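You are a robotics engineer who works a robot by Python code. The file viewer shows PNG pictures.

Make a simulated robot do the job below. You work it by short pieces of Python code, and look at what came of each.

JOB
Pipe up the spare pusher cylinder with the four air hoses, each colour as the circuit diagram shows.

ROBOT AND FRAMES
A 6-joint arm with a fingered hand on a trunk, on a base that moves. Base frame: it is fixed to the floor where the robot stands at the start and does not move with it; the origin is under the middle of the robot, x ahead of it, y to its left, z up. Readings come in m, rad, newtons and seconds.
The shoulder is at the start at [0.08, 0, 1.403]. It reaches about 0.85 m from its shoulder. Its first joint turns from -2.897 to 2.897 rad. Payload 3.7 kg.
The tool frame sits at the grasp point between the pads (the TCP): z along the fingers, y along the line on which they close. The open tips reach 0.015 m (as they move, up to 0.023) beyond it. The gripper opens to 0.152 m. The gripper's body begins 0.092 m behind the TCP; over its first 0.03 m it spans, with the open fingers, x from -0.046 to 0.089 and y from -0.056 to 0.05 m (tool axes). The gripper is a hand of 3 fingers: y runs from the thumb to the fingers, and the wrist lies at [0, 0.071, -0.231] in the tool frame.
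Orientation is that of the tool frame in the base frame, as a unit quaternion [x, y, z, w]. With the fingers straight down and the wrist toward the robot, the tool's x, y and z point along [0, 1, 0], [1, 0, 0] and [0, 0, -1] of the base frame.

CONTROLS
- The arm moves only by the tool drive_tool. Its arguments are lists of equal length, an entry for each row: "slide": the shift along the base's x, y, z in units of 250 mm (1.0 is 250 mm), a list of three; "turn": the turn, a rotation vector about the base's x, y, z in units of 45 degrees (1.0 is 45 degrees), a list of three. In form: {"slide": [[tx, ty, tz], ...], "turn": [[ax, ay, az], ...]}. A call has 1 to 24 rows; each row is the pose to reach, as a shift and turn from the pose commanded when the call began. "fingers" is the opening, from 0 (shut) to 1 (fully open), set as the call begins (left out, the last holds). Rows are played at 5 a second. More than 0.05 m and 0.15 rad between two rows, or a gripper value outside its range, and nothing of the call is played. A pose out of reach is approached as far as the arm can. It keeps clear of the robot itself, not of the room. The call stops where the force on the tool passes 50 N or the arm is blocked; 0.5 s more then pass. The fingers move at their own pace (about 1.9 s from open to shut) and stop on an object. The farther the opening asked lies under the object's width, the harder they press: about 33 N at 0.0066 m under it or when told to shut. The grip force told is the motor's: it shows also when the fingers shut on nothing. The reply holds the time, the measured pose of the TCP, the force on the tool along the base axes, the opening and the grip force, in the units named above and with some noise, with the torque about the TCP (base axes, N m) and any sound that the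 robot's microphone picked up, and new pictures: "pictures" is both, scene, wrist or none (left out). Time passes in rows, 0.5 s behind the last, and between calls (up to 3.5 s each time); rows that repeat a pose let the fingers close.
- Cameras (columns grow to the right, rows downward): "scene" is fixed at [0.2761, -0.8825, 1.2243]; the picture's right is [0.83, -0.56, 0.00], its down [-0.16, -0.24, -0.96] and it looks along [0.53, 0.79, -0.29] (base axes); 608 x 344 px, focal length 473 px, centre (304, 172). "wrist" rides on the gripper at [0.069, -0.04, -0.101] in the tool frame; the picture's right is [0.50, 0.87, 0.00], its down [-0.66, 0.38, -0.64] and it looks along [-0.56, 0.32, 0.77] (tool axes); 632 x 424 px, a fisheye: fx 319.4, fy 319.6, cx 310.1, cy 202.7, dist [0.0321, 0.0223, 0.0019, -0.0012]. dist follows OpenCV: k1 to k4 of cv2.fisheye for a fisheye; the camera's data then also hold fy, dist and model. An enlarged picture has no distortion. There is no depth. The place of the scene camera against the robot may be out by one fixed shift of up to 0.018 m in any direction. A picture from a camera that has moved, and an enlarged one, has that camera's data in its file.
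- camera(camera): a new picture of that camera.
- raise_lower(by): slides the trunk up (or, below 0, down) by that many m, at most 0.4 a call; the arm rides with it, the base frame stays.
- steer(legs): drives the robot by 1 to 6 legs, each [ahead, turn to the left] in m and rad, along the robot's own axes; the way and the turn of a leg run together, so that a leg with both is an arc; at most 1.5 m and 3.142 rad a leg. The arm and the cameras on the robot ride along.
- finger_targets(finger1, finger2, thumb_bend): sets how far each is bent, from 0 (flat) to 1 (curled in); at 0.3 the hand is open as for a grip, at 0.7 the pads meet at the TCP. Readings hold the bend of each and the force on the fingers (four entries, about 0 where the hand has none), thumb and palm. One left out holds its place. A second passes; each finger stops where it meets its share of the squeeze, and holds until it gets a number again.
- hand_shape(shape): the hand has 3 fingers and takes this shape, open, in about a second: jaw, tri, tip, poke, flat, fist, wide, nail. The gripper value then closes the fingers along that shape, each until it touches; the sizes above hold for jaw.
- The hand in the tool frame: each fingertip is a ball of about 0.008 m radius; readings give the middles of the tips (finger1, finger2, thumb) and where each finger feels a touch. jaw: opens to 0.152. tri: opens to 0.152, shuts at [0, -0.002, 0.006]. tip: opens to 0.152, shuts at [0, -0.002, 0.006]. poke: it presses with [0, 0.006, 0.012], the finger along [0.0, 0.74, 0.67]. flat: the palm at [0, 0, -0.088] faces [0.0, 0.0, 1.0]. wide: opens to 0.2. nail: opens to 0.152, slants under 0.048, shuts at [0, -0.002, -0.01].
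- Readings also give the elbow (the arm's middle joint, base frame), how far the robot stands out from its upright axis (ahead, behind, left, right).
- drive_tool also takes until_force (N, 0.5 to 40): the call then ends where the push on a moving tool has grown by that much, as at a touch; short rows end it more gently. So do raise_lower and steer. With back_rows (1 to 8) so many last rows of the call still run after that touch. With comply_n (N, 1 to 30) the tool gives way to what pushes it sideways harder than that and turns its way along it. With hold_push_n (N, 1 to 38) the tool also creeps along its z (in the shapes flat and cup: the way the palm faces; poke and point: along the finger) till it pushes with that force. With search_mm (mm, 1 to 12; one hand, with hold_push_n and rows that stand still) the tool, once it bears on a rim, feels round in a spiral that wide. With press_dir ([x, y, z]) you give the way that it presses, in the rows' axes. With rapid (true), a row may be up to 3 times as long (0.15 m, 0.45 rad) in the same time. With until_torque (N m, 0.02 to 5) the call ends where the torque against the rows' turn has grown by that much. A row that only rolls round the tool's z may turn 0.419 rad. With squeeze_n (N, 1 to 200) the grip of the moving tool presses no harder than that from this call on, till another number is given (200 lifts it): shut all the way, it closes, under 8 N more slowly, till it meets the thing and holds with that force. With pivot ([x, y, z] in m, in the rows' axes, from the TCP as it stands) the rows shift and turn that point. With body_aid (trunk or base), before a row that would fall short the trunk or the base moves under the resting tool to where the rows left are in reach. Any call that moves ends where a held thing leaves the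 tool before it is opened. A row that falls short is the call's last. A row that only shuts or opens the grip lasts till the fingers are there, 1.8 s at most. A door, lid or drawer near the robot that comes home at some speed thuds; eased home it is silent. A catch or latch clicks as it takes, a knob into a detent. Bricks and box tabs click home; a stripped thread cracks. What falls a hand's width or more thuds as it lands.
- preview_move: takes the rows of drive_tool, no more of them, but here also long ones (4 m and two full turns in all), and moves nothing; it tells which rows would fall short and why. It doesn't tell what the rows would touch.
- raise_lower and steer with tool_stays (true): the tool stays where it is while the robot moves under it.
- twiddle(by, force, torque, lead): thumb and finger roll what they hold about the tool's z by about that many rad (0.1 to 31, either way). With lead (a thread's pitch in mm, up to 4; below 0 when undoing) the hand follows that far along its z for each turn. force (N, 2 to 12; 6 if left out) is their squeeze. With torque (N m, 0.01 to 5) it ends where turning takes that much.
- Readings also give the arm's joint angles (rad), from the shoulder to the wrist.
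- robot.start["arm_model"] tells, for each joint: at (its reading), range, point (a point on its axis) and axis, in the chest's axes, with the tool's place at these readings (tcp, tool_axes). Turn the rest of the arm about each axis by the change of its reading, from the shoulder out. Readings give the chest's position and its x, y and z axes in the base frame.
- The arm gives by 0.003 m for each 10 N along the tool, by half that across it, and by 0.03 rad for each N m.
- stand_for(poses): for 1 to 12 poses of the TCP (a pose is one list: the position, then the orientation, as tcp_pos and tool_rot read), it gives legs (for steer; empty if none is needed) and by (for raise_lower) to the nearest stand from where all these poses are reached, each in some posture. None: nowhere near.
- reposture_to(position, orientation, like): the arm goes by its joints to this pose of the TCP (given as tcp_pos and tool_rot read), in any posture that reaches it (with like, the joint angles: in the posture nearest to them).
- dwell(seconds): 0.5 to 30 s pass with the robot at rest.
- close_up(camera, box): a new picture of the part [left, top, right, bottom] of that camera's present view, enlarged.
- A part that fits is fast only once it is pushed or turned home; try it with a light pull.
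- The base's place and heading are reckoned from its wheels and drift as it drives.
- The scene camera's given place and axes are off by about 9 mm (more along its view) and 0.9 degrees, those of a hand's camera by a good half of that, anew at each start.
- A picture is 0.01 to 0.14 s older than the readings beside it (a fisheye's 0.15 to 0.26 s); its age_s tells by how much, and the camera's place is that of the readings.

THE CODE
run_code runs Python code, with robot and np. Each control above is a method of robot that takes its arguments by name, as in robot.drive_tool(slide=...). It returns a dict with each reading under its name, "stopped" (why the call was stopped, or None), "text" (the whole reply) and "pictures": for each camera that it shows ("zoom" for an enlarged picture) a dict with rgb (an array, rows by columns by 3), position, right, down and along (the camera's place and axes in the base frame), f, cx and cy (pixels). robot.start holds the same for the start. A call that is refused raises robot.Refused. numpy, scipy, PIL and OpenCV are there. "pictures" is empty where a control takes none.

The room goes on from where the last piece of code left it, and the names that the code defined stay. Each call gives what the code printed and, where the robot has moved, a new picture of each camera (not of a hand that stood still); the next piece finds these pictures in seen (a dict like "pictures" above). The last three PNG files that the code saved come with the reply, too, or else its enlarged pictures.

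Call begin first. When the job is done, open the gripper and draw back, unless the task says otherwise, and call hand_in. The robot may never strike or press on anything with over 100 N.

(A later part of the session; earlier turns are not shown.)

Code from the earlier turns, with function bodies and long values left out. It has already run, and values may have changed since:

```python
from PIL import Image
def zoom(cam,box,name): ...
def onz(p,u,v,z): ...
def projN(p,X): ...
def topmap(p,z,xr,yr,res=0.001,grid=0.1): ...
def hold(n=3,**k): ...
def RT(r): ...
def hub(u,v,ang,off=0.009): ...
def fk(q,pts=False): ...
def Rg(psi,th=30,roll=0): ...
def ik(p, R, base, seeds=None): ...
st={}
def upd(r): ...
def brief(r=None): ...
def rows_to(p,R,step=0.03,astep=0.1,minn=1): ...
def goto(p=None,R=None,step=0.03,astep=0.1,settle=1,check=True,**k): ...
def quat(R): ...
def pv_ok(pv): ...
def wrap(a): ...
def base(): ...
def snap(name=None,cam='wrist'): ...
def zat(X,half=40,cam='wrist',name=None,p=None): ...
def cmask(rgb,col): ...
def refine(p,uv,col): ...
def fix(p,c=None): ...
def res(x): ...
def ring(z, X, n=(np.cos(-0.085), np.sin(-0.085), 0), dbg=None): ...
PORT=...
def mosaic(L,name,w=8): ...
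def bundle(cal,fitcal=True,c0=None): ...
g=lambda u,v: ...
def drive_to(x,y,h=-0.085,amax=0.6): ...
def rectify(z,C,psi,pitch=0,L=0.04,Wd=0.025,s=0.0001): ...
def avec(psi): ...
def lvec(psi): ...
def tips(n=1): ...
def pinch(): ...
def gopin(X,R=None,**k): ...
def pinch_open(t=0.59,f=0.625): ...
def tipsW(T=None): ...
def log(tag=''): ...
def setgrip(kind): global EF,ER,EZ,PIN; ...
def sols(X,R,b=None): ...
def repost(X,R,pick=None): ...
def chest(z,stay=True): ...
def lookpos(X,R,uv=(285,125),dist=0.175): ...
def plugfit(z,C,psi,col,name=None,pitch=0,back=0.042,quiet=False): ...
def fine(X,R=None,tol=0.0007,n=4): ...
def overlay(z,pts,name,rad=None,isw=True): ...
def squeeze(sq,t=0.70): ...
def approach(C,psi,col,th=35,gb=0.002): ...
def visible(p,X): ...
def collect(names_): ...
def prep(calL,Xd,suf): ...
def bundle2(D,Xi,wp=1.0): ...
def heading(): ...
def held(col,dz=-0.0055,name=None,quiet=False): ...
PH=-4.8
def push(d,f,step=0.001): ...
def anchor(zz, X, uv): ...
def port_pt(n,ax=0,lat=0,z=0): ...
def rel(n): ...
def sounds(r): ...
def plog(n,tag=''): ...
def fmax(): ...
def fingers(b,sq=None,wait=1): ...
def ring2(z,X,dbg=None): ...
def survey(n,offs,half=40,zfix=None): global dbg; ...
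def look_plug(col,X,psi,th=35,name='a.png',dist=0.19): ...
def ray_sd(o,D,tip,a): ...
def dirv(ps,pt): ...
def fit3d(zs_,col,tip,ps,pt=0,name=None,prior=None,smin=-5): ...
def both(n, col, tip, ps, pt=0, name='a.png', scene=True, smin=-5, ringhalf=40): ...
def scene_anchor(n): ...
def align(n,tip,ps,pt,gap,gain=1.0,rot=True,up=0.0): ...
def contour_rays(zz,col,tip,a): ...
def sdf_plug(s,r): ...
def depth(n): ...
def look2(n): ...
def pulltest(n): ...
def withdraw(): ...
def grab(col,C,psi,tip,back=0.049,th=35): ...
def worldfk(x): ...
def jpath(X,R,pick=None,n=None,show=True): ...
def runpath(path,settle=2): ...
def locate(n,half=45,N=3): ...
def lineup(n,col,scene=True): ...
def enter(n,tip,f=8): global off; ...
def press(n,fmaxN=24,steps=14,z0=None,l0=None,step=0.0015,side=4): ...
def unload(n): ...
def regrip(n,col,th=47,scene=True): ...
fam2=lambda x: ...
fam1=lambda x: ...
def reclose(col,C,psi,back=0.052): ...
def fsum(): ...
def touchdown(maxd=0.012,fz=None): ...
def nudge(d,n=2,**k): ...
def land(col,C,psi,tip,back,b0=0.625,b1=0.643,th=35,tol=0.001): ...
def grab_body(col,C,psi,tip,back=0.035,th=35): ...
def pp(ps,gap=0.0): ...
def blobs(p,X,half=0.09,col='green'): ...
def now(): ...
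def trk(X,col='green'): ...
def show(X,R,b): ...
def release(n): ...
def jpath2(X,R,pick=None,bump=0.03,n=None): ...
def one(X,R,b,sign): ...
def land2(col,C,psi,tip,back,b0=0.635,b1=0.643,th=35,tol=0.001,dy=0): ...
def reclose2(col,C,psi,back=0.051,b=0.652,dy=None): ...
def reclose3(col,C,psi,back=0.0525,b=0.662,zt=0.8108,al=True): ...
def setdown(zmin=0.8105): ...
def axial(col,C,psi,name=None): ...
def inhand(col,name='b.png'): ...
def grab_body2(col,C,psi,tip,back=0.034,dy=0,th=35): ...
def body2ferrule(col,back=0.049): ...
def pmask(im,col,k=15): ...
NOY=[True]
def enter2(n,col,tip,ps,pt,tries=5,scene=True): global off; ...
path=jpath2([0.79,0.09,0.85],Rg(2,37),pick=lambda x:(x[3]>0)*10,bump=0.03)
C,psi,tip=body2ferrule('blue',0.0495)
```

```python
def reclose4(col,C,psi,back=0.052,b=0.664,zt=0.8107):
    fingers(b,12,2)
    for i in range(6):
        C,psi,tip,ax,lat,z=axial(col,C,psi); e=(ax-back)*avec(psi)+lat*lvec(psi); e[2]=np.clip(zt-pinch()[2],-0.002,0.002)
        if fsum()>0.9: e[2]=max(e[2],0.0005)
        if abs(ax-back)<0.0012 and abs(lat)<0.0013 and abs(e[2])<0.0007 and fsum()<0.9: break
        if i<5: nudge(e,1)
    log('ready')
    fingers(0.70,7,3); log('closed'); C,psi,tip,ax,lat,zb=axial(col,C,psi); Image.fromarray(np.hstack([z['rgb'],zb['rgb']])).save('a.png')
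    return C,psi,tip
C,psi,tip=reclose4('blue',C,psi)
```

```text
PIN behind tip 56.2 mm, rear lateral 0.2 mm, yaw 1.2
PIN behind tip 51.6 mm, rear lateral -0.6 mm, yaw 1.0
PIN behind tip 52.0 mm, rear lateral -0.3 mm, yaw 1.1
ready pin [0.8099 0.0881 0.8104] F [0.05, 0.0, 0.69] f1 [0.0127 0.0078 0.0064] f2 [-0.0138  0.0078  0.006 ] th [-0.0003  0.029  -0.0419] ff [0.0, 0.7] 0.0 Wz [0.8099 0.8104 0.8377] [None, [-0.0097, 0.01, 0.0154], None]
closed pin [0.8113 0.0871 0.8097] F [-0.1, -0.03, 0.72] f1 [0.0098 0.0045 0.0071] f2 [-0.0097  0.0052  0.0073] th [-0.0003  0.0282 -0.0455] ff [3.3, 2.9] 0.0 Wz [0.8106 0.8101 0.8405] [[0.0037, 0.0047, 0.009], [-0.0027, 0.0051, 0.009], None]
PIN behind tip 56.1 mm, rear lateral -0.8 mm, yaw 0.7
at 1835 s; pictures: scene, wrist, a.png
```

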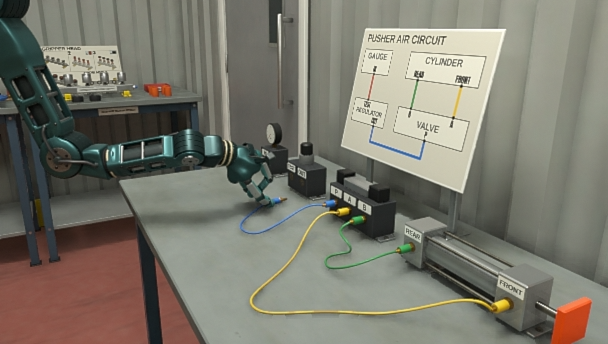

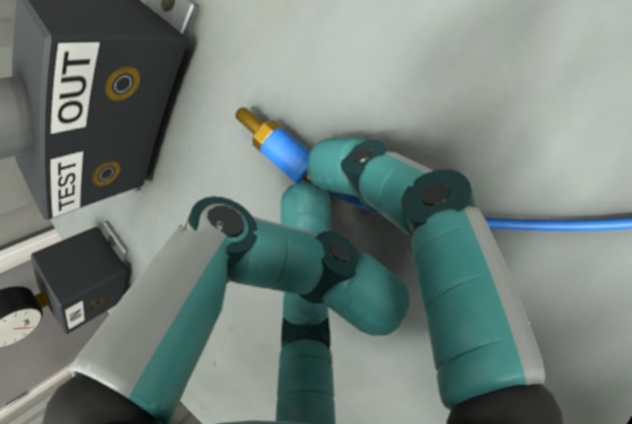

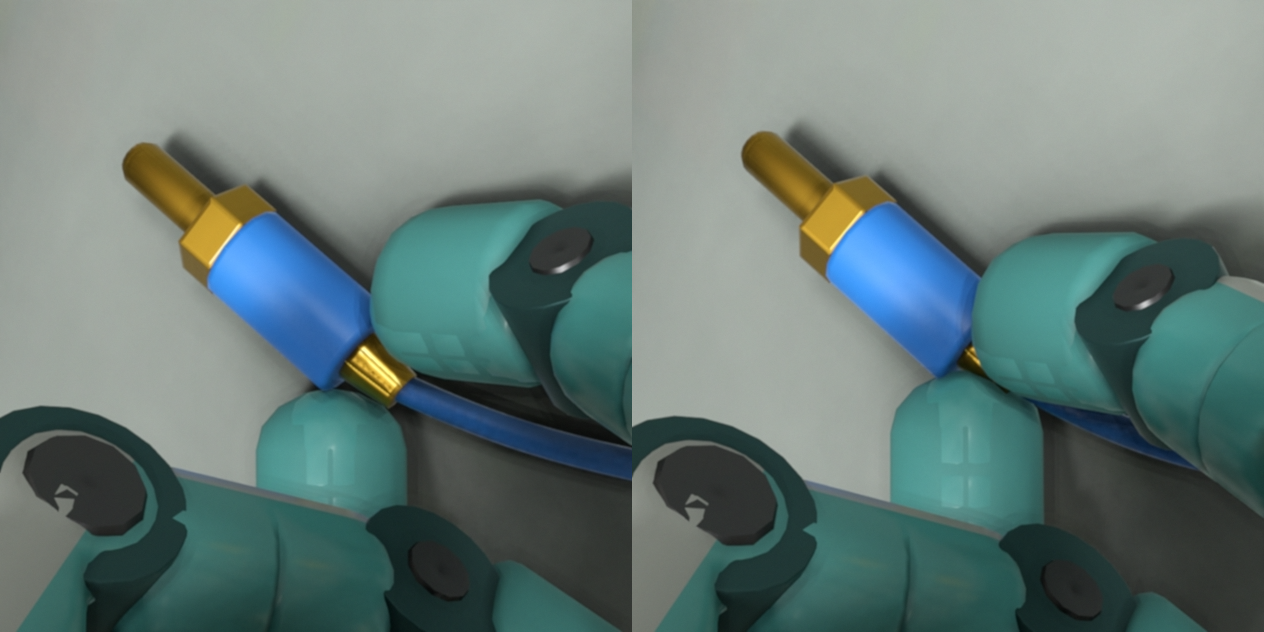

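```python
NOY[0]=False
fingers(0.714,15); log('sq'); nudge([0,0,0.007],3); log()
gopin(port_pt('OUT',-0.10,0.0,0.012),Rg(PH,40),step=0.005,astep=0.03,settle=2); log(); inhand('blue')
locate('OUT'); zs=scene_anchor('OUT'); Image.fromarray(zs['rgb']).save('c.png'); zat(PORT['OUT'],45,name='a.png'); brief()
```

```text
sq pin [0.8113 0.0872 0.8098] F [-0.02, -0.16, -0.09] f1 [0.0082 0.0044 0.0064] f2 [-0.0088  0.0051  0.0058] th [-0.0007  0.0279 -0.0433] ff [4.9, 5.1] 0.1 Wz [0.8113 0.8115 0.8389] [[0.0019, 0.0049, 0.0093], [-0.0033, 0.0057, 0.0097], None]
 pin [0.8103 0.0874 0.8182] F [0.0, -0.01, -0.08] f1 [0.0082 0.0044 0.0064] f2 [-0.0088  0.0051  0.0058] th [-0.0007  0.0279 -0.0433] ff [4.9, 5.0] 0.1 Wz [0.8197 0.8199 0.8473] [[0.0024, 0.0059, 0.0086], [-0.0045, 0.0061, 0.0095], None]
 pin [0.8149 0.0978 0.8528] F [0.02, -0.2, 0.17] f1 [0.0082 0.0044 0.0064] f2 [-0.0088  0.0051  0.0058] th [-0.0007  0.0279 -0.0433] ff [5.0, 4.9] 0.1 Wz [0.8548 0.8548 0.8777] [[0.0027, 0.0056, 0.009], [-0.0033, 0.0055, 0.0091], None]
in hand: tip ax 54.5 lat 0.5 up -2.1, yaw 3.0 pitch -2.2 rms 0.10 [188]
OUT [0.9145 0.0917 0.8407] e 0.4
OUT [0.9149 0.0915 0.8411] e 0.4
OUT [0.9158 0.0917 0.8414] e 0.3
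scene anchor [345.3872 179.63  ] 0.009361795824094573 0.9067360703800844 [-0.0069  0.0048  0.0005]
t 1842.0 p [0.8186, 0.0986, 0.8606] F [-0.08, 0.25, -0.19] q [0.405, 0.166, 0.0, 1.695, -2.374, 0.63, -0.744] bend [0.7, 0.69, 1.0] ff [5.0, 4.9, 0.0, 0.0, 0.0, 0.0] stop None {}
at 1842 s; pictures: scene, wrist, b.png, c.png, a.png
```

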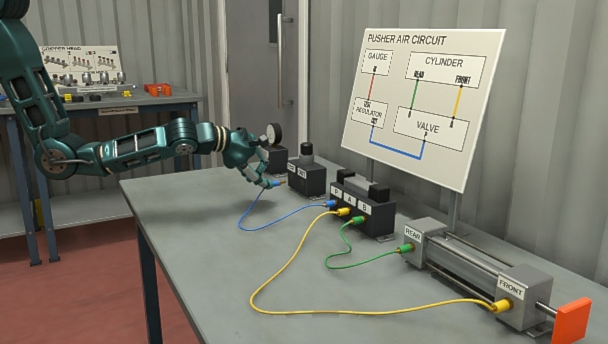

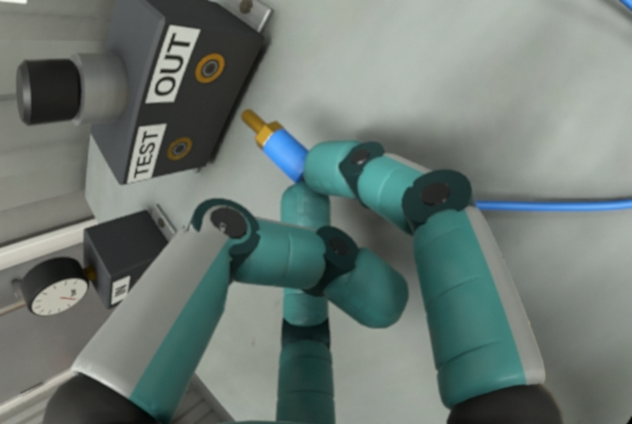

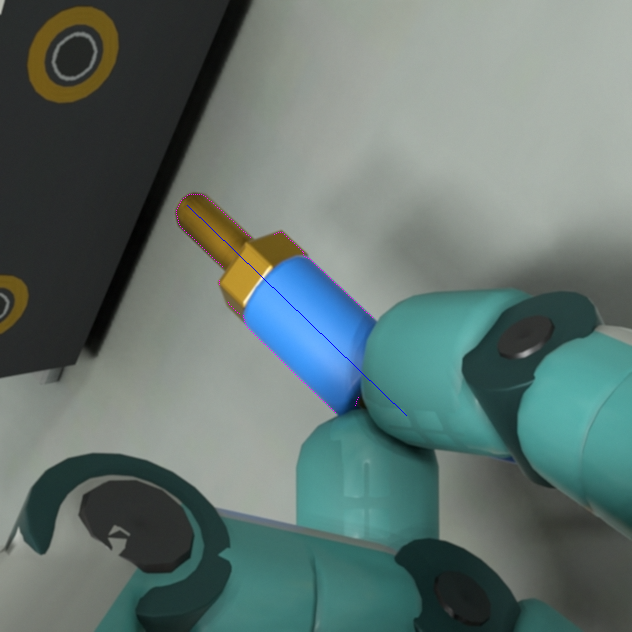

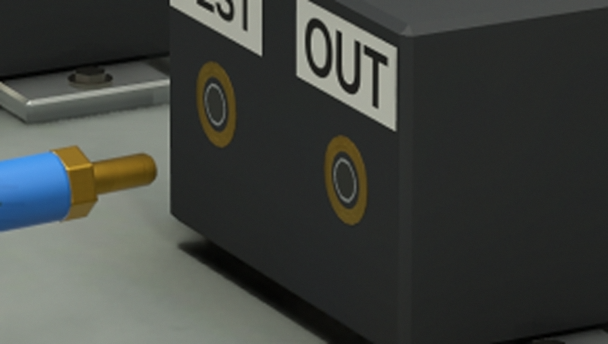

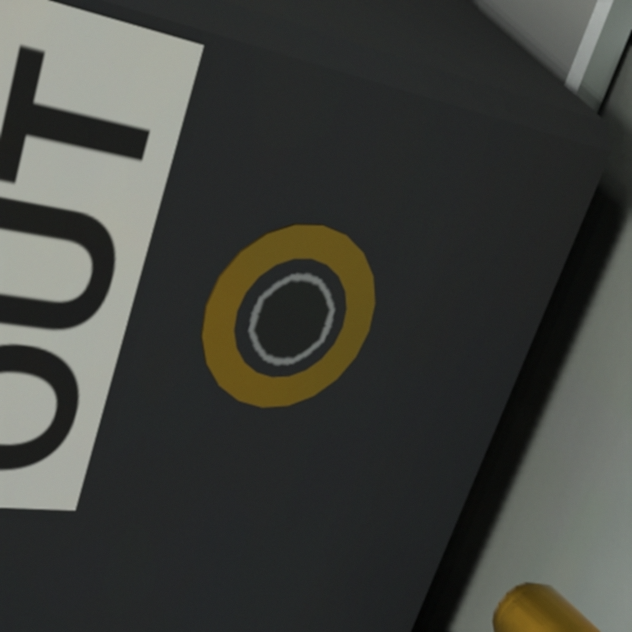

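```python
tip,ps,pt=lineup('OUT','blue'); zl=enter2('OUT','blue',tip,ps,pt); print(zl); look2('OUT'); brief()
```

```text
in hand: tip ax 54.9 lat 0.4 up -2.2, yaw 2.9 pitch -2.3 rms 0.09 [188]
tip ax -19.7 lat -1.8 up 3.5 mm, yaw 1.0 pitch 0.5 rms 0.11 [243, 116] shift [ 1.0695 -1.0548  0.5084] ring [-0.8782  1.1554 -0.702 ]
tip ax -11.0 lat -0.0 up -0.3 mm, yaw 0.7 pitch 0.6 rms 0.15 [245, 116] shift [-0.5    -0.1864 -0.5698] ring [-0.2581 -0.2359  1.3731]
depth 4.0, drift lat 0.3 up -0.2 rel [-0.0506 -0.0007 -0.0006] Fa -0.3 Fl -0.2 Fz -0.3 ff [4.9, 4.9] x [0.0082, -0.0088] [[0.0016, 0.0063, 0.0093], [-0.0029, 0.0058, 0.0095]] 
(np.float64(-0.00041281380978774873), np.float64(-0.0010236226327768089))
t 1850.4 p [0.8685, 0.0948, 0.8502] F [-0.31, -0.16, -0.29] q [0.351, 0.297, 0.0, 1.47, -2.339, 0.525, -0.799] bend [0.7, 0.69, 1.0] ff [4.9, 4.9, 0.0, 0.0, 0.0, 0.0] stop None {}
at 1850 s; pictures: scene, wrist, a.png, b.png, c.png
```

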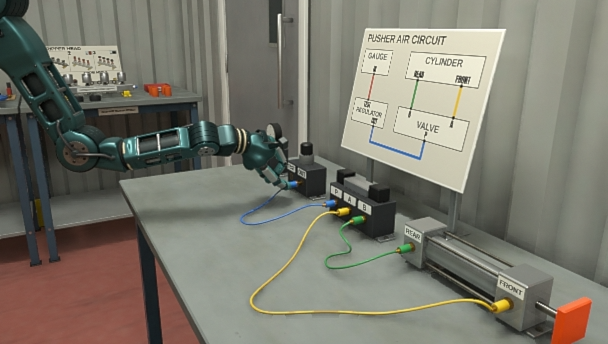

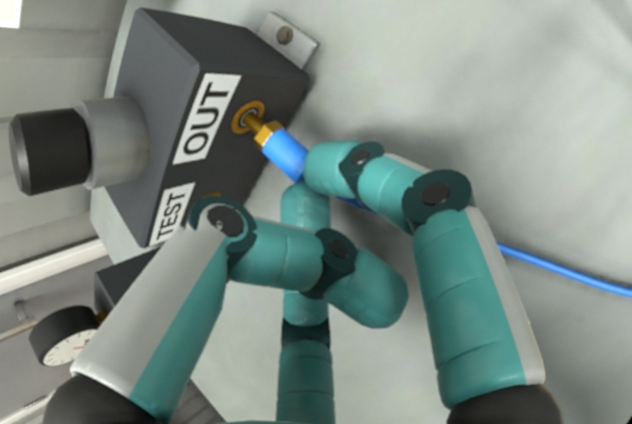

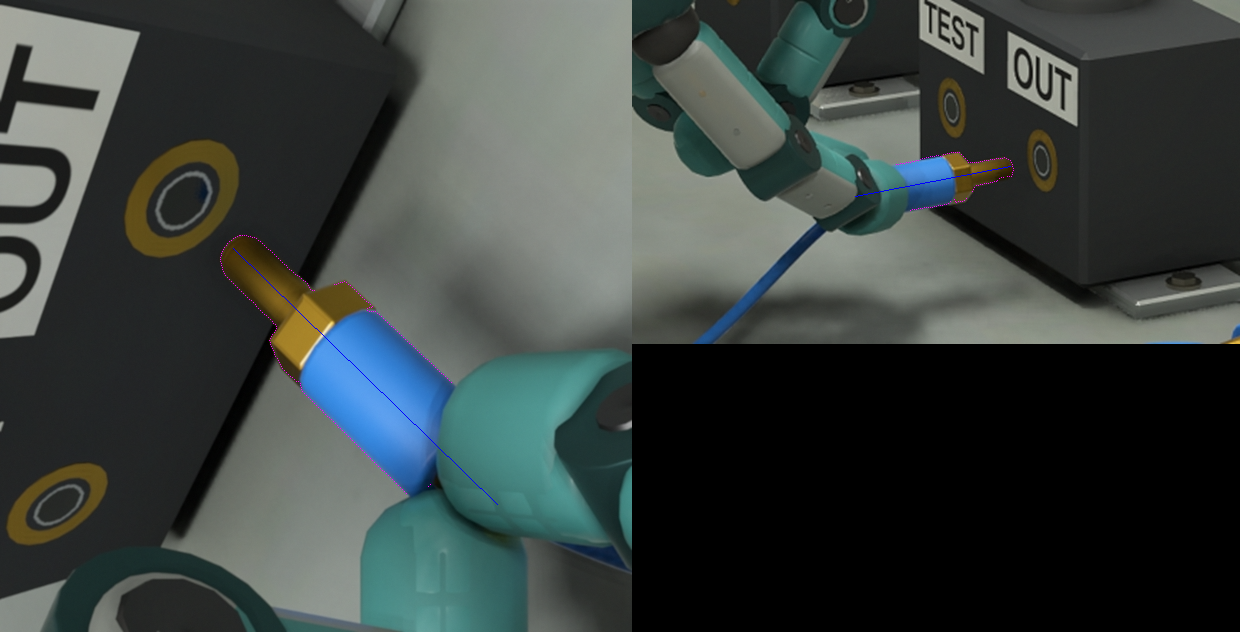

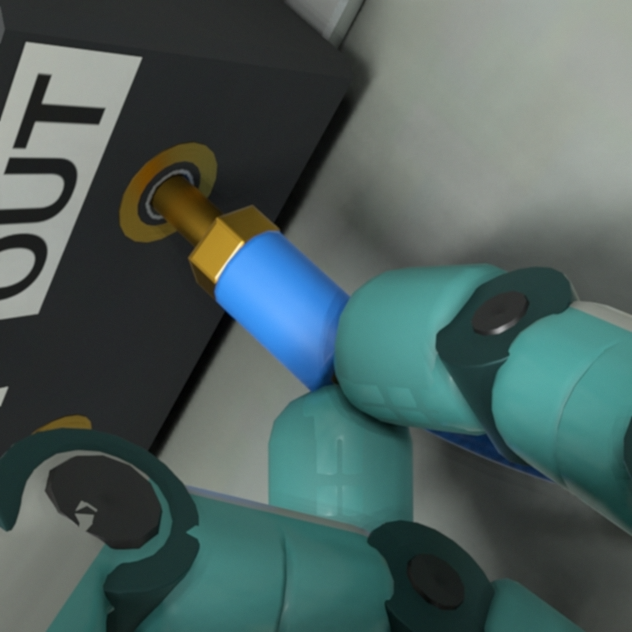

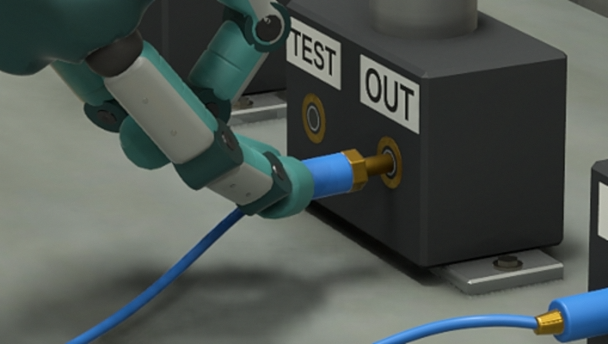

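```python
r=press('OUT',16,18,-0.0004,-0.0007,side=2.8); print(r, st['r'].get('heard')); look2('OUT'); brief()
```

```text
0 rel [-0.0504 -0.0005 -0.0011] Fa -2.0 Fl -0.1 Fz -0.2 ff [5.1, 5.1] x [0.0082, -0.0088] [[0.0022, 0.0052, 0.0094], [-0.004, 0.0056, 0.0088]] 
1 rel [-0.0483 -0.0015  0.0001] Fa -3.3 Fl -0.2 Fz 0.1 ff [5.4, 5.4] x [0.0082, -0.0088] [[0.002, 0.0066, 0.0086], [-0.0032, 0.0058, 0.0096]] 
2 rel [-0.0467 -0.0009 -0.0007] Fa -3.3 Fl -0.3 Fz -0.3 ff [5.4, 5.2] x [0.0082, -0.0088] [[0.0031, 0.0049, 0.0093], [-0.0032, 0.0059, 0.0088]] 
3 rel [-0.0448 -0.0005 -0.0013] Fa -3.2 Fl 0.3 Fz -0.3 ff [5.5, 5.3] x [0.0082, -0.0088] [[0.0032, 0.0047, 0.0081], [-0.0028, 0.0062, 0.0088]] 
4 rel [-0.0444 -0.0015  0.0016] Fa -4.5 Fl -0.3 Fz 0.3 ff [5.8, 5.6] x [0.0082, -0.0088] [[0.003, 0.0046, 0.0088], [-0.0032, 0.006, 0.0092]] 
5 rel [-0.0443 -0.0001  0.0002] Fa -6.1 Fl -0.5 Fz 0.4 ff [6.8, 5.9] x [0.0082, -0.0088] [[0.004, 0.0049, 0.011], [-0.0045, 0.0062, 0.0093]] 
6 rel [-0.0429 -0.0004 -0.0003] Fa -7.8 Fl 0.7 Fz 0.6 ff [5.0, 7.2] x [0.0085, -0.0078] [[0.0045, 0.0059, 0.0089], [-0.004, 0.0036, 0.0107]] 
7 rel [-0.0425 -0.0006 -0.0006] Fa -10.4 Fl 1.4 Fz 0.6 ff [4.6, 8.6] x [0.0085, -0.0078] [[0.0039, 0.0047, 0.0093], [-0.0053, 0.003, 0.0104]] 
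8 rel [-0.0415  0.0004 -0.0012] Fa -13.0 Fl 1.7 Fz 1.6 ff [5.1, 10.3] x [0.0085, -0.0078] [[0.0039, 0.0037, 0.0107], [-0.0047, 0.0029, 0.0112]] 
9 rel [-0.0406  0.0005 -0.0002] Fa -13.6 Fl 1.5 Fz 1.2 ff [4.8, 10.6] x [0.0085, -0.0078] [[0.0051, 0.0037, 0.0095], [-0.0043, 0.0033, 0.0117]] 
10 rel [-0.0403  0.0004 -0.0004] Fa -15.8 Fl 2.6 Fz 1.8 ff [5.3, 12.2] x [0.0085, -0.0078] [[0.0054, 0.0034, 0.0102], [-0.0047, 0.003, 0.0118]] 
False None
t 1861.6 p [0.8789, 0.0951, 0.8504] F [-15.57, 3.95, 1.75] q [0.339, 0.339, 0.0, 1.407, -2.339, 0.513, -0.803] bend [0.69, 0.69, 1.0] ff [5.3, 12.2, 0.0, 0.0, 0.0, 0.1] stop None {}
at 1862 s; pictures: scene, wrist, b.png, c.png
```

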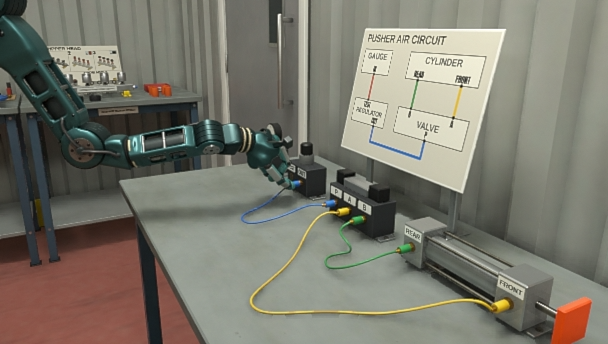

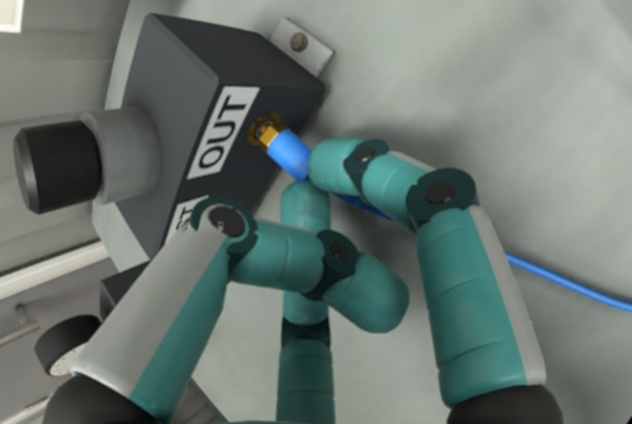

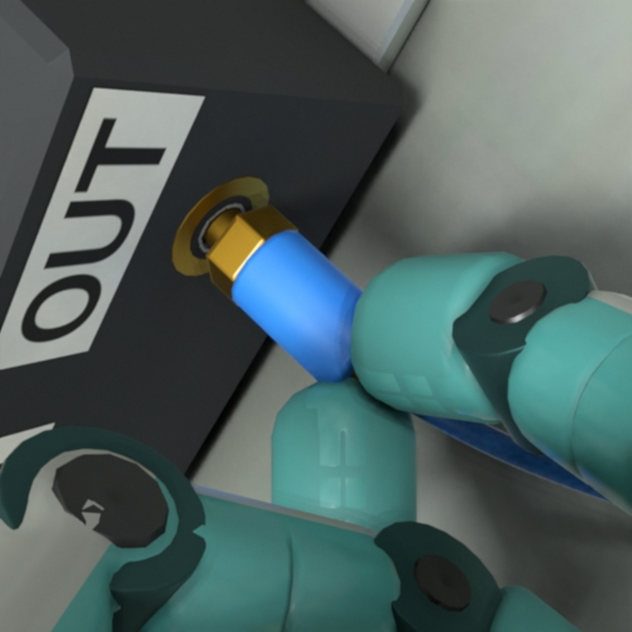

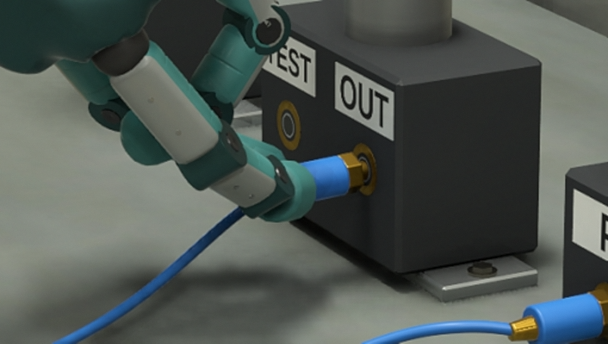

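```python
def flush(n,f=16.5):
    for i in range(4):
        if -np.array(st['r']['mean force'])@avec(PH)>f: break
        nudge(0.0015*avec(PH)); plog(n,'more')
regrip('OUT','blue',th=46); r=press('OUT',21,16,z0=0,l0=0); print(r, st['r'].get('heard'))
if r: flush('OUT')
look2('OUT'); brief()
```

```text
unloaded rel [-0.0421 -0.0004  0.0009] Fa -0.3 Fl 2.1 Fz 1.3 ff [2.5, 5.2] x [0.0085, -0.0074] [[0.003, 0.0075, 0.0092], [-0.0042, 0.0048, 0.012]] 
tip ax 10.6 lat -0.6 up 0.7 mm, yaw 1.1 pitch 0.4 rms 0.28 [168, 78] shift [0.4528 0.5247 0.7019] ring [ 1.6303  0.6304 -2.9092]
[-0.0003  0.0005  0.0002] [-0.0436 -0.0005 -0.0002]
 rel [-0.0438 -0.0005 -0.0001] Fa -1.4 Fl -0.1 Fz -0.2 ff [2.9, 3.6] x [0.01, -0.0094] [[0.0034, 0.0057, 0.0086], [-0.0031, 0.0056, 0.0091]] 
 rel [-0.0444 -0.0003 -0.    ] Fa -2.5 Fl -0.6 Fz -0.2 ff [7.3, 6.6] x [0.0079, -0.0071] [[0.003, 0.0045, 0.0085], [-0.0024, 0.0054, 0.0093]] 
0 rel [-0.044  -0.0008 -0.    ] Fa -3.9 Fl 0.3 Fz 0.0 ff [7.0, 7.5] x [0.0079, -0.0081] [[0.003, 0.006, 0.0082], [-0.0026, 0.0073, 0.0086]] 
1 rel [-0.0444  0.0001  0.001 ] Fa -6.2 Fl 0.1 Fz 0.0 ff [7.4, 7.5] x [0.0079, -0.008] [[0.0035, 0.0058, 0.0076], [-0.0029, 0.0056, 0.0085]] 
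2 rel [-0.0439  0.0001  0.0009] Fa -7.9 Fl -0.1 Fz 0.3 ff [8.1, 7.6] x [0.0079, -0.008] [[0.0039, 0.0064, 0.0077], [-0.0024, 0.006, 0.0081]] 
3 rel [-0.0435 -0.0001  0.0002] Fa -9.9 Fl 0.3 Fz 0.3 ff [8.1, 8.8] x [0.0079, -0.0073] [[0.0031, 0.0054, 0.0069], [-0.0032, 0.0047, 0.0094]] 
4 rel [-0.0417  0.0001 -0.0012] Fa -12.1 Fl 0.6 Fz 0.1 ff [8.2, 10.2] x [0.0079, -0.0073] [[0.003, 0.0056, 0.0075], [-0.0047, 0.0032, 0.0105]] 
5 rel [-0.0393  0.0008 -0.0011] Fa -10.4 Fl 0.3 Fz 0.8 ff [8.2, 9.6] x [0.0079, -0.0072] [[0.0028, 0.0059, 0.0077], [-0.0047, 0.0046, 0.0105]] 
NUDGE {'heard': 'snap'}
6 rel [-0.0396  0.0001 -0.0011] Fa -9.5 Fl 0.8 Fz 0.3 ff [8.0, 9.6] x [0.0079, -0.0075] [[0.0029, 0.0059, 0.0074], [-0.0038, 0.004, 0.0105]] {'heard': 'snap'}
True snap
more rel [-0.0376  0.001   0.0004] Fa -11.7 Fl -0.2 Fz 0.2 ff [8.6, 10.2] x [0.0079, -0.0075] [[0.0037, 0.0058, 0.0082], [-0.0047, 0.0041, 0.0108]] 
more rel [-0.0374  0.001   0.0004] Fa -15.0 Fl 0.4 Fz 1.1 ff [9.2, 12.2] x [0.0079, -0.0075] [[0.004, 0.0054, 0.0082], [-0.0043, 0.0046, 0.0109]] 
more rel [-0.0371  0.0008  0.0003] Fa -17.4 Fl 1.2 Fz 1.4 ff [9.0, 13.5] x [0.0079, -0.0075] [[0.0038, 0.0054, 0.0086], [-0.0047, 0.0031, 0.013]] 
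t 1888.5 p [0.881, 0.0953, 0.8514] F [-17.24, 2.67, 1.36] q [0.349, 0.307, 0.0, 1.375, -2.033, 0.429, -1.096] bend [0.7, 0.7, 1.0] ff [9.0, 13.5, 0.0, 0.0, 0.1, 0.0] stop None {}
at 1888 s; pictures: scene, wrist, a.png, b.png, c.png
```

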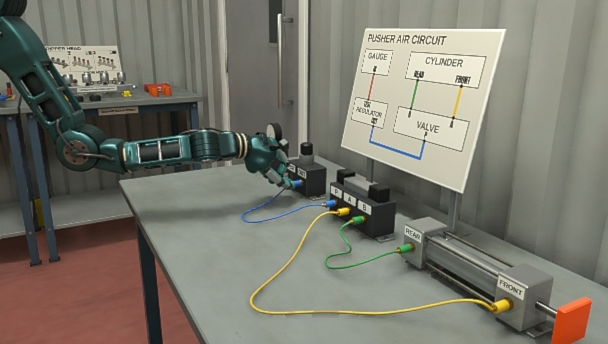

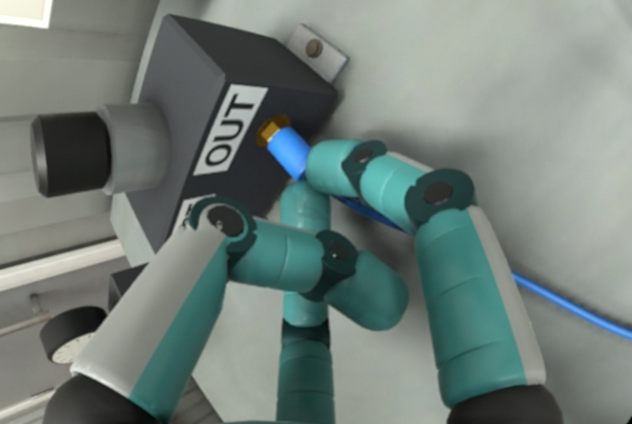

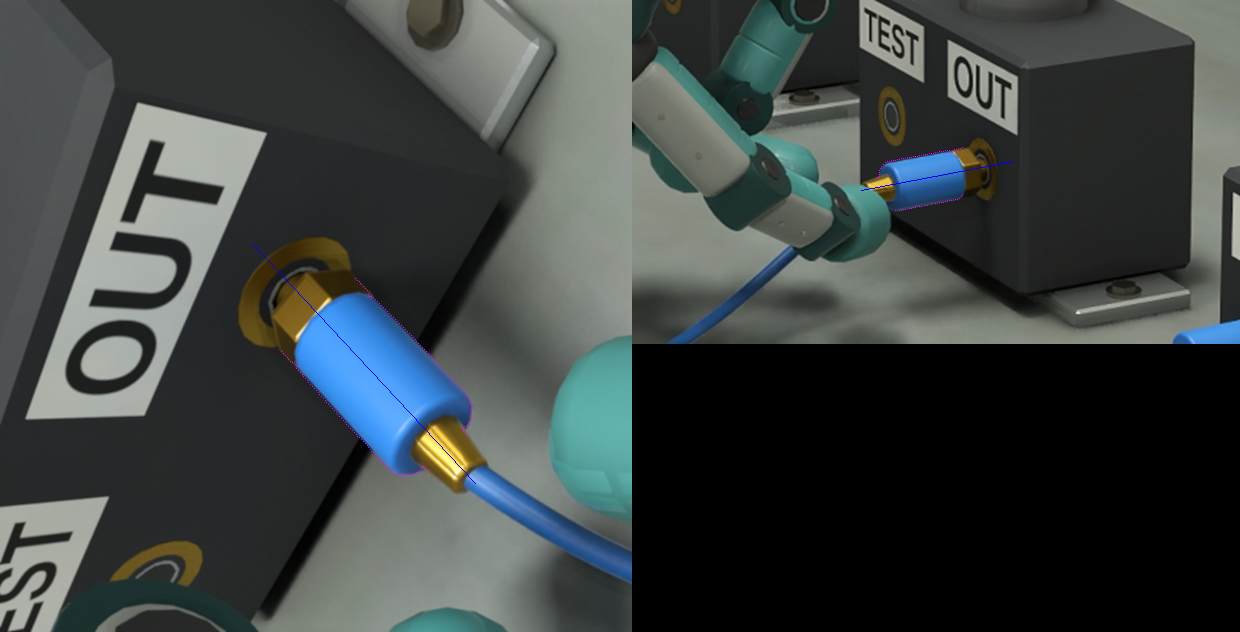

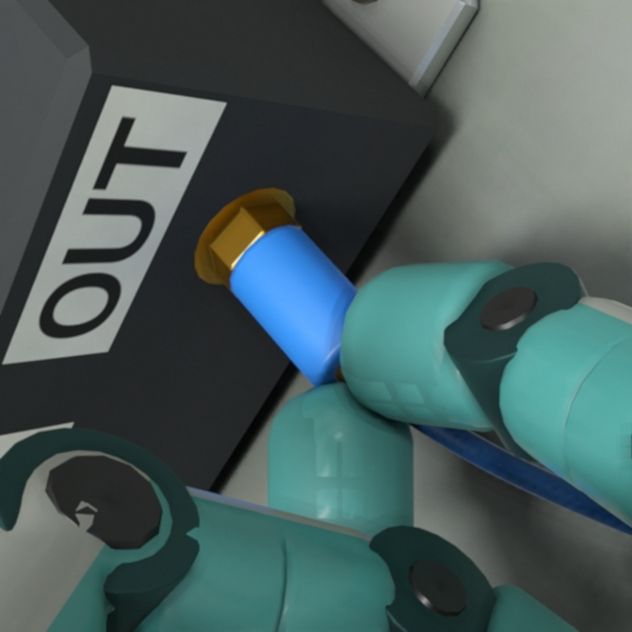

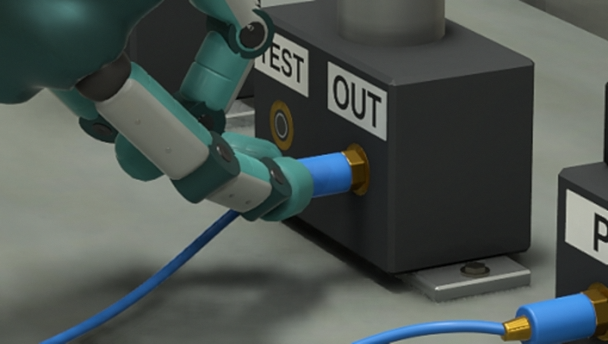

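```python
pulltest('OUT'); release('OUT'); zat(PORT['OUT']+[-0.03,0,0],16,'scene','c.png')
chest(1.45,False); gopin([0.72,0.10,1.05],Rg(-10,35),step=0.03); repost([0.56,0.16,1.0],Rg(-55,22),pick=fam2); tips(); p=snap('a.png'); brief(); print(p['position'])
```

```text
pull rel [-0.0372  0.0009  0.0003] Fa -13.7 Fl 0.5 Fz 1.0 ff [9.2, 11.5] x [0.0079, -0.0075] [[0.0035, 0.0053, 0.009], [-0.0047, 0.0028, 0.0113]] 
pull rel [-0.0373  0.0008  0.0006] Fa -10.7 Fl 0.2 Fz 0.7 ff [8.7, 10.2] x [0.0079, -0.0075] [[0.0035, 0.0051, 0.0092], [-0.0053, 0.0051, 0.0114]] 
pull rel [-0.0376  0.0007  0.0007] Fa -8.0 Fl 0.9 Fz 0.8 ff [7.8, 9.2] x [0.0079, -0.0075] [[0.0035, 0.0041, 0.0087], [-0.0033, 0.0043, 0.0114]] 
pull rel [-0.0381  0.0014  0.0011] Fa -4.2 Fl -0.5 Fz 0.1 ff [6.9, 6.9] x [0.0079, -0.007] [[0.0033, 0.0055, 0.0078], [-0.0029, 0.0052, 0.0102]] 
pull rel [-0.0382 -0.0004  0.0004] Fa -1.1 Fl 0.3 Fz -0.0 ff [7.8, 7.9] x [0.0078, -0.007] [[0.003, 0.0058, 0.0094], [-0.0035, 0.0056, 0.0112]] 
pull rel [-0.0387 -0.0002  0.0004] Fa 1.7 Fl -0.4 Fz -0.1 ff [7.7, 7.6] x [0.0078, -0.007] [[0.0027, 0.006, 0.0098], [-0.0017, 0.0068, 0.0103]] 
pull rel [-0.0421  0.0005  0.0011] Fa 1.3 Fl 0.0 Fz 0.2 ff [7.3, 7.5] x [0.0059, -0.0057] [[0.0031, 0.004, 0.0122], [-0.0015, 0.004, 0.0118]] 
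NUDGE stopped in row 4: the held thing left the tool; the commanded pose is now the measured one
pull rel [-0.0461 -0.0001  0.0007] Fa -1.6 Fl 0.2 Fz -0.5 ff [0.1, 0.1] x [0.0068, -0.0023] None {'stopped in row 4': 'the held thing left the tool; the commanded pose is now the measured one'}
 pin [0.831  0.1    0.9001] F [0.0, -0.06, -0.32] f1 [0.022  0.0117 0.0053] f2 [-0.0215  0.012   0.0068] th [-0.0002  0.0288 -0.0406] ff [0.0, 0.0] 0.0 Wz [0.8981 0.8969 0.9179] 
to [-0.04 -0.34  2.36 -0.8  -1.27 -2.32]
t 1912.1 p [0.5637, 0.1555, 1.008] F [-0.22, -0.14, 0.37] q [-0.045, -0.36, 0.0, 2.368, -0.805, -1.258, -2.309] bend [0.61, 0.61, 1.0] ff [0.1, 0.0, 0.1, 0.0, 0.0, 0.0] stop None {}
[0.5066 0.1151 1.1169]
at 1912 s; pictures: scene, wrist, c.png, a.png
```

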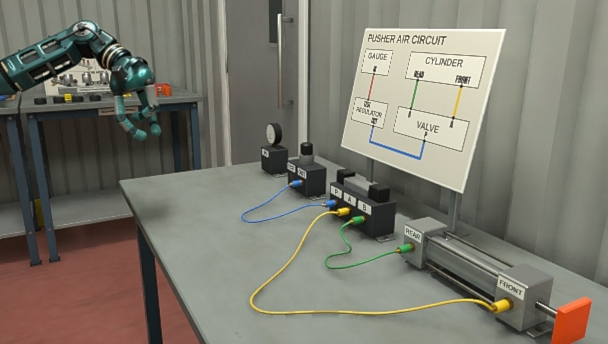

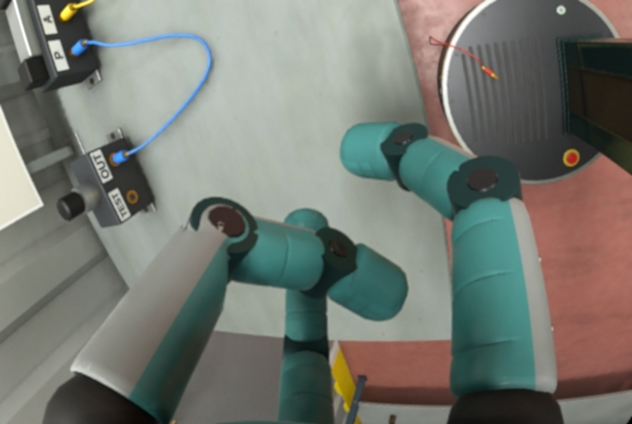

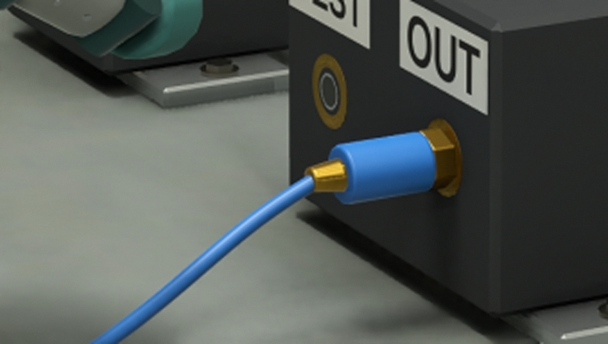

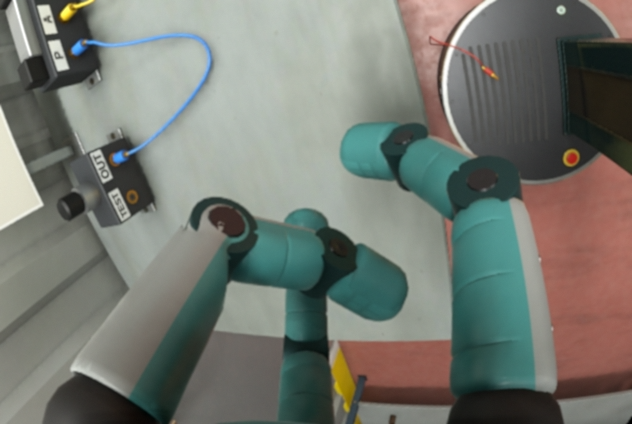

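```python
z=zoom('wrist',[405,0,525,120],'a.png'); z2=zoom('wrist',[415,15,475,75],'b.png'); z3=zoom('wrist',[400,0,632,232],'c.png'); print(base()); print(st['r']['text'])
```

```text
(0.2285, 0.3005, -0.114, 1.4473)
time: 1912.1
tcp_pos: [0.5637, 0.1555, 1.008]
tool_rot: [-0.296, 0.935, -0.184, 0.059]
ft_force: [0.1, 0.0, 0.2]
mean force: [-0.22, -0.14, 0.37]
ft_torque: [-0.02, 0.02, -0.02]
opening: 0.0383
gripper_force: 0.0
shape: fingers
bend: [0.61, 0.61, 1.0]
finger forces: [0.1, 0.0, 0.1, 0.0, 0.0, 0.0]
fingertips: [[0.022, 0.0117, 0.0053], [-0.0224, 0.0137, 0.0064], [-0.0002, 0.0288, -0.0406]]
joint angles: [-0.045, -0.36, 0.0, 2.368, -0.805, -1.258, -2.309]
elbow: [0.2266, 0.2971, 1.1177]
trunk travel left (down, up): [-0.809, 0.031]
robot x, y, heading: [0.2285, 0.3005, -0.114]
stands out: [0.372, 0.268, 0.304, 0.304]
chest position: [0.2307, 0.2993, 1.4473]
chest axes: [[0.9935, -0.1135, 0.0001], [0.1135, 0.9935, 0.0], [-0.0001, 0.0, 1.0]]
at 1912 s; pictures: a.png, b.png, c.png
```

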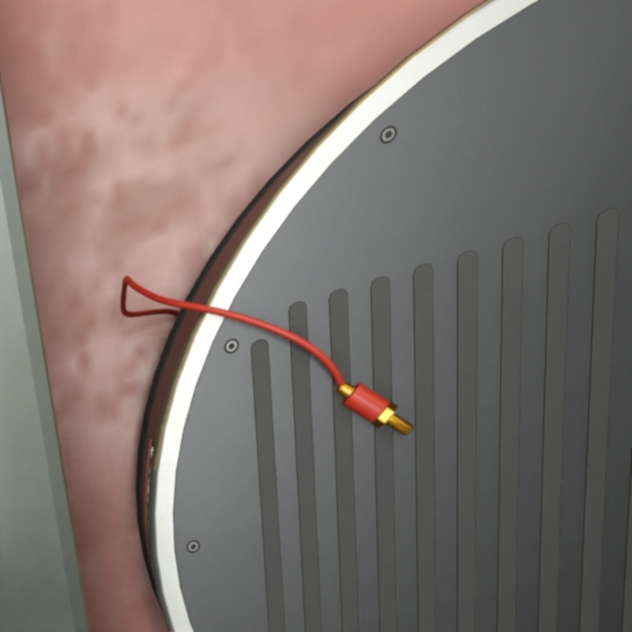

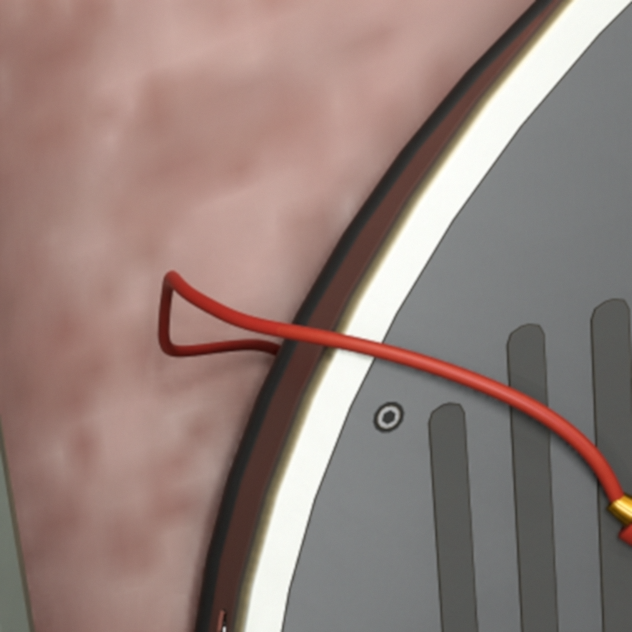

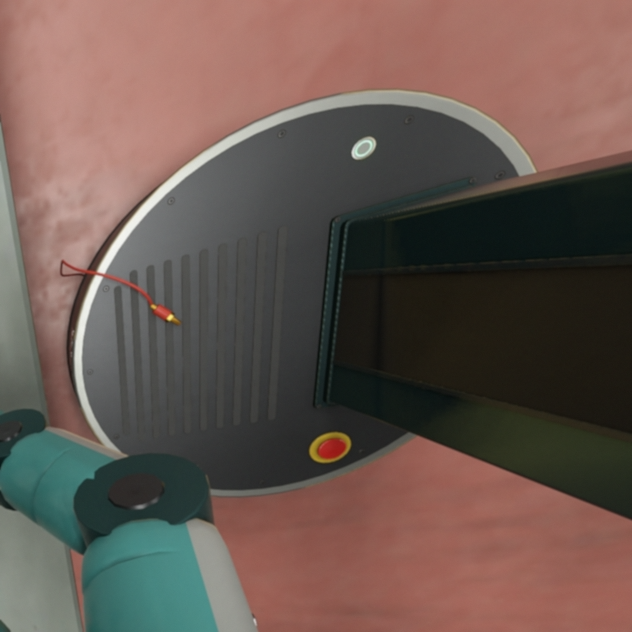

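```python
V1=fix(dict(z)); am=robot.start['arm_model']
for j in am['joints'] if isinstance(am,dict) and 'joints' in am else [am]: print(j)
R=Rg(-100,15); print(show([0.42,-0.03,1.0],R,base()))
gopin([0.47,0.05,1.0],Rg(-85,18),step=0.025,astep=0.08); gopin([0.41,-0.05,1.0],Rg(-105,15),step=0.025,astep=0.08); tips(); brief(); p=snap('a.png'); print(st['r']['elbow'],st['r']['stands out'])
```

```text
{'at': [-0.62116, 1.3528, 0.0, 0.03997, 0.41626, -1.96, 0.66759], 'range': [[-2.86234, 2.86234], [-1.15192, 2.16421], [0.0, 0.0], [0.03491, 2.56563], [-2.86234, 2.86234], [-2.00713, 0.95993], [-3.00197, 3.00197]], 'point': [[0.0799, -0.0002, 0.0983], [0.0799, -0.0002, 0.0001], [0.1612, 0.058, -0.0221], [0.3571, 0.1981, -0.0395], [0.4191, 0.2425, -0.0888], [0.5615, 0.3444, -0.1203], [0.5165, 0.3444, -0.1739]], 'axis': [[0.0, 0.0001, -1.0], [0.5819, -0.8132, -0.0001], [0.0, 0.0, 0.0], [0.5819, -0.8132, -0.0001], [0.8004, 0.5727, -0.177], [0.474, -0.7854, -0.398], [-0.6432, -0.0002, -0.7657]], 'slides': [False, False, False, False, False, False, False], 'tcp': [0.4907, 0.3444, -0.3508], 'tool_axes': [[0.0, 1.0, -0.0002], [1.0, 0.0, -0.0005], [-0.0005, -0.0002, -1.0]]}
[[0.88, -0.1, 2.22, -0.61, -1.36, -2.5]]
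t 1916.1 p [0.4088, -0.0584, 1.005] F [-0.01, 0.22, 0.2] q [0.934, -0.052, 0.0, 2.164, -0.634, -1.367, -2.471] bend [0.61, 0.61, 1.0] ff [0.0, 0.0, 0.1, 0.0, 0.1, 0.0] stop None {}
[0.3203, 0.2739, 1.1059] [0.288, 0.268, 0.304, 0.365]
at 1916 s; pictures: scene, wrist, a.png
```

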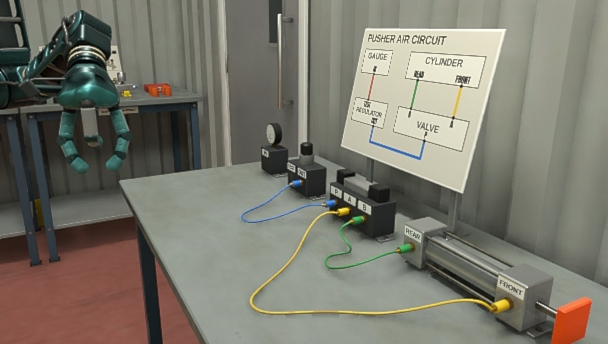

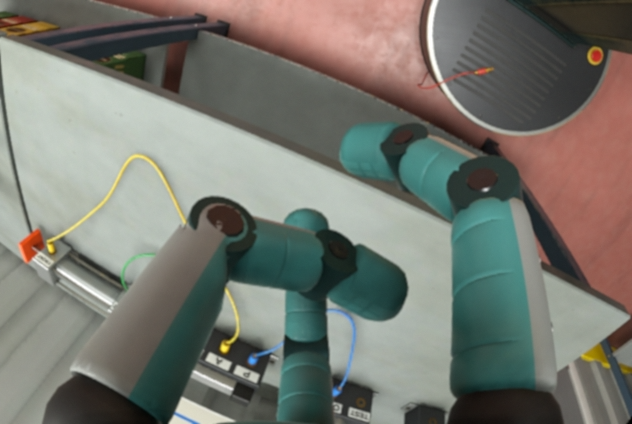

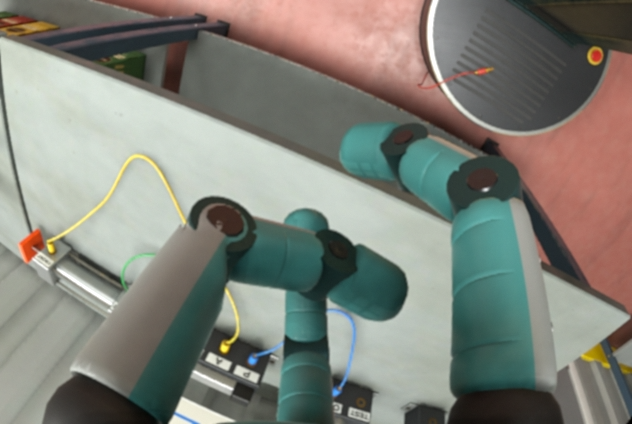

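```python
V2=fix(dict(zoom('wrist',[400,20,510,130],'a.png'))); V2b=fix(dict(zoom('wrist',[330,0,560,230],'b.png')))
```

```text
at 1916 s; pictures: a.png, b.png
```

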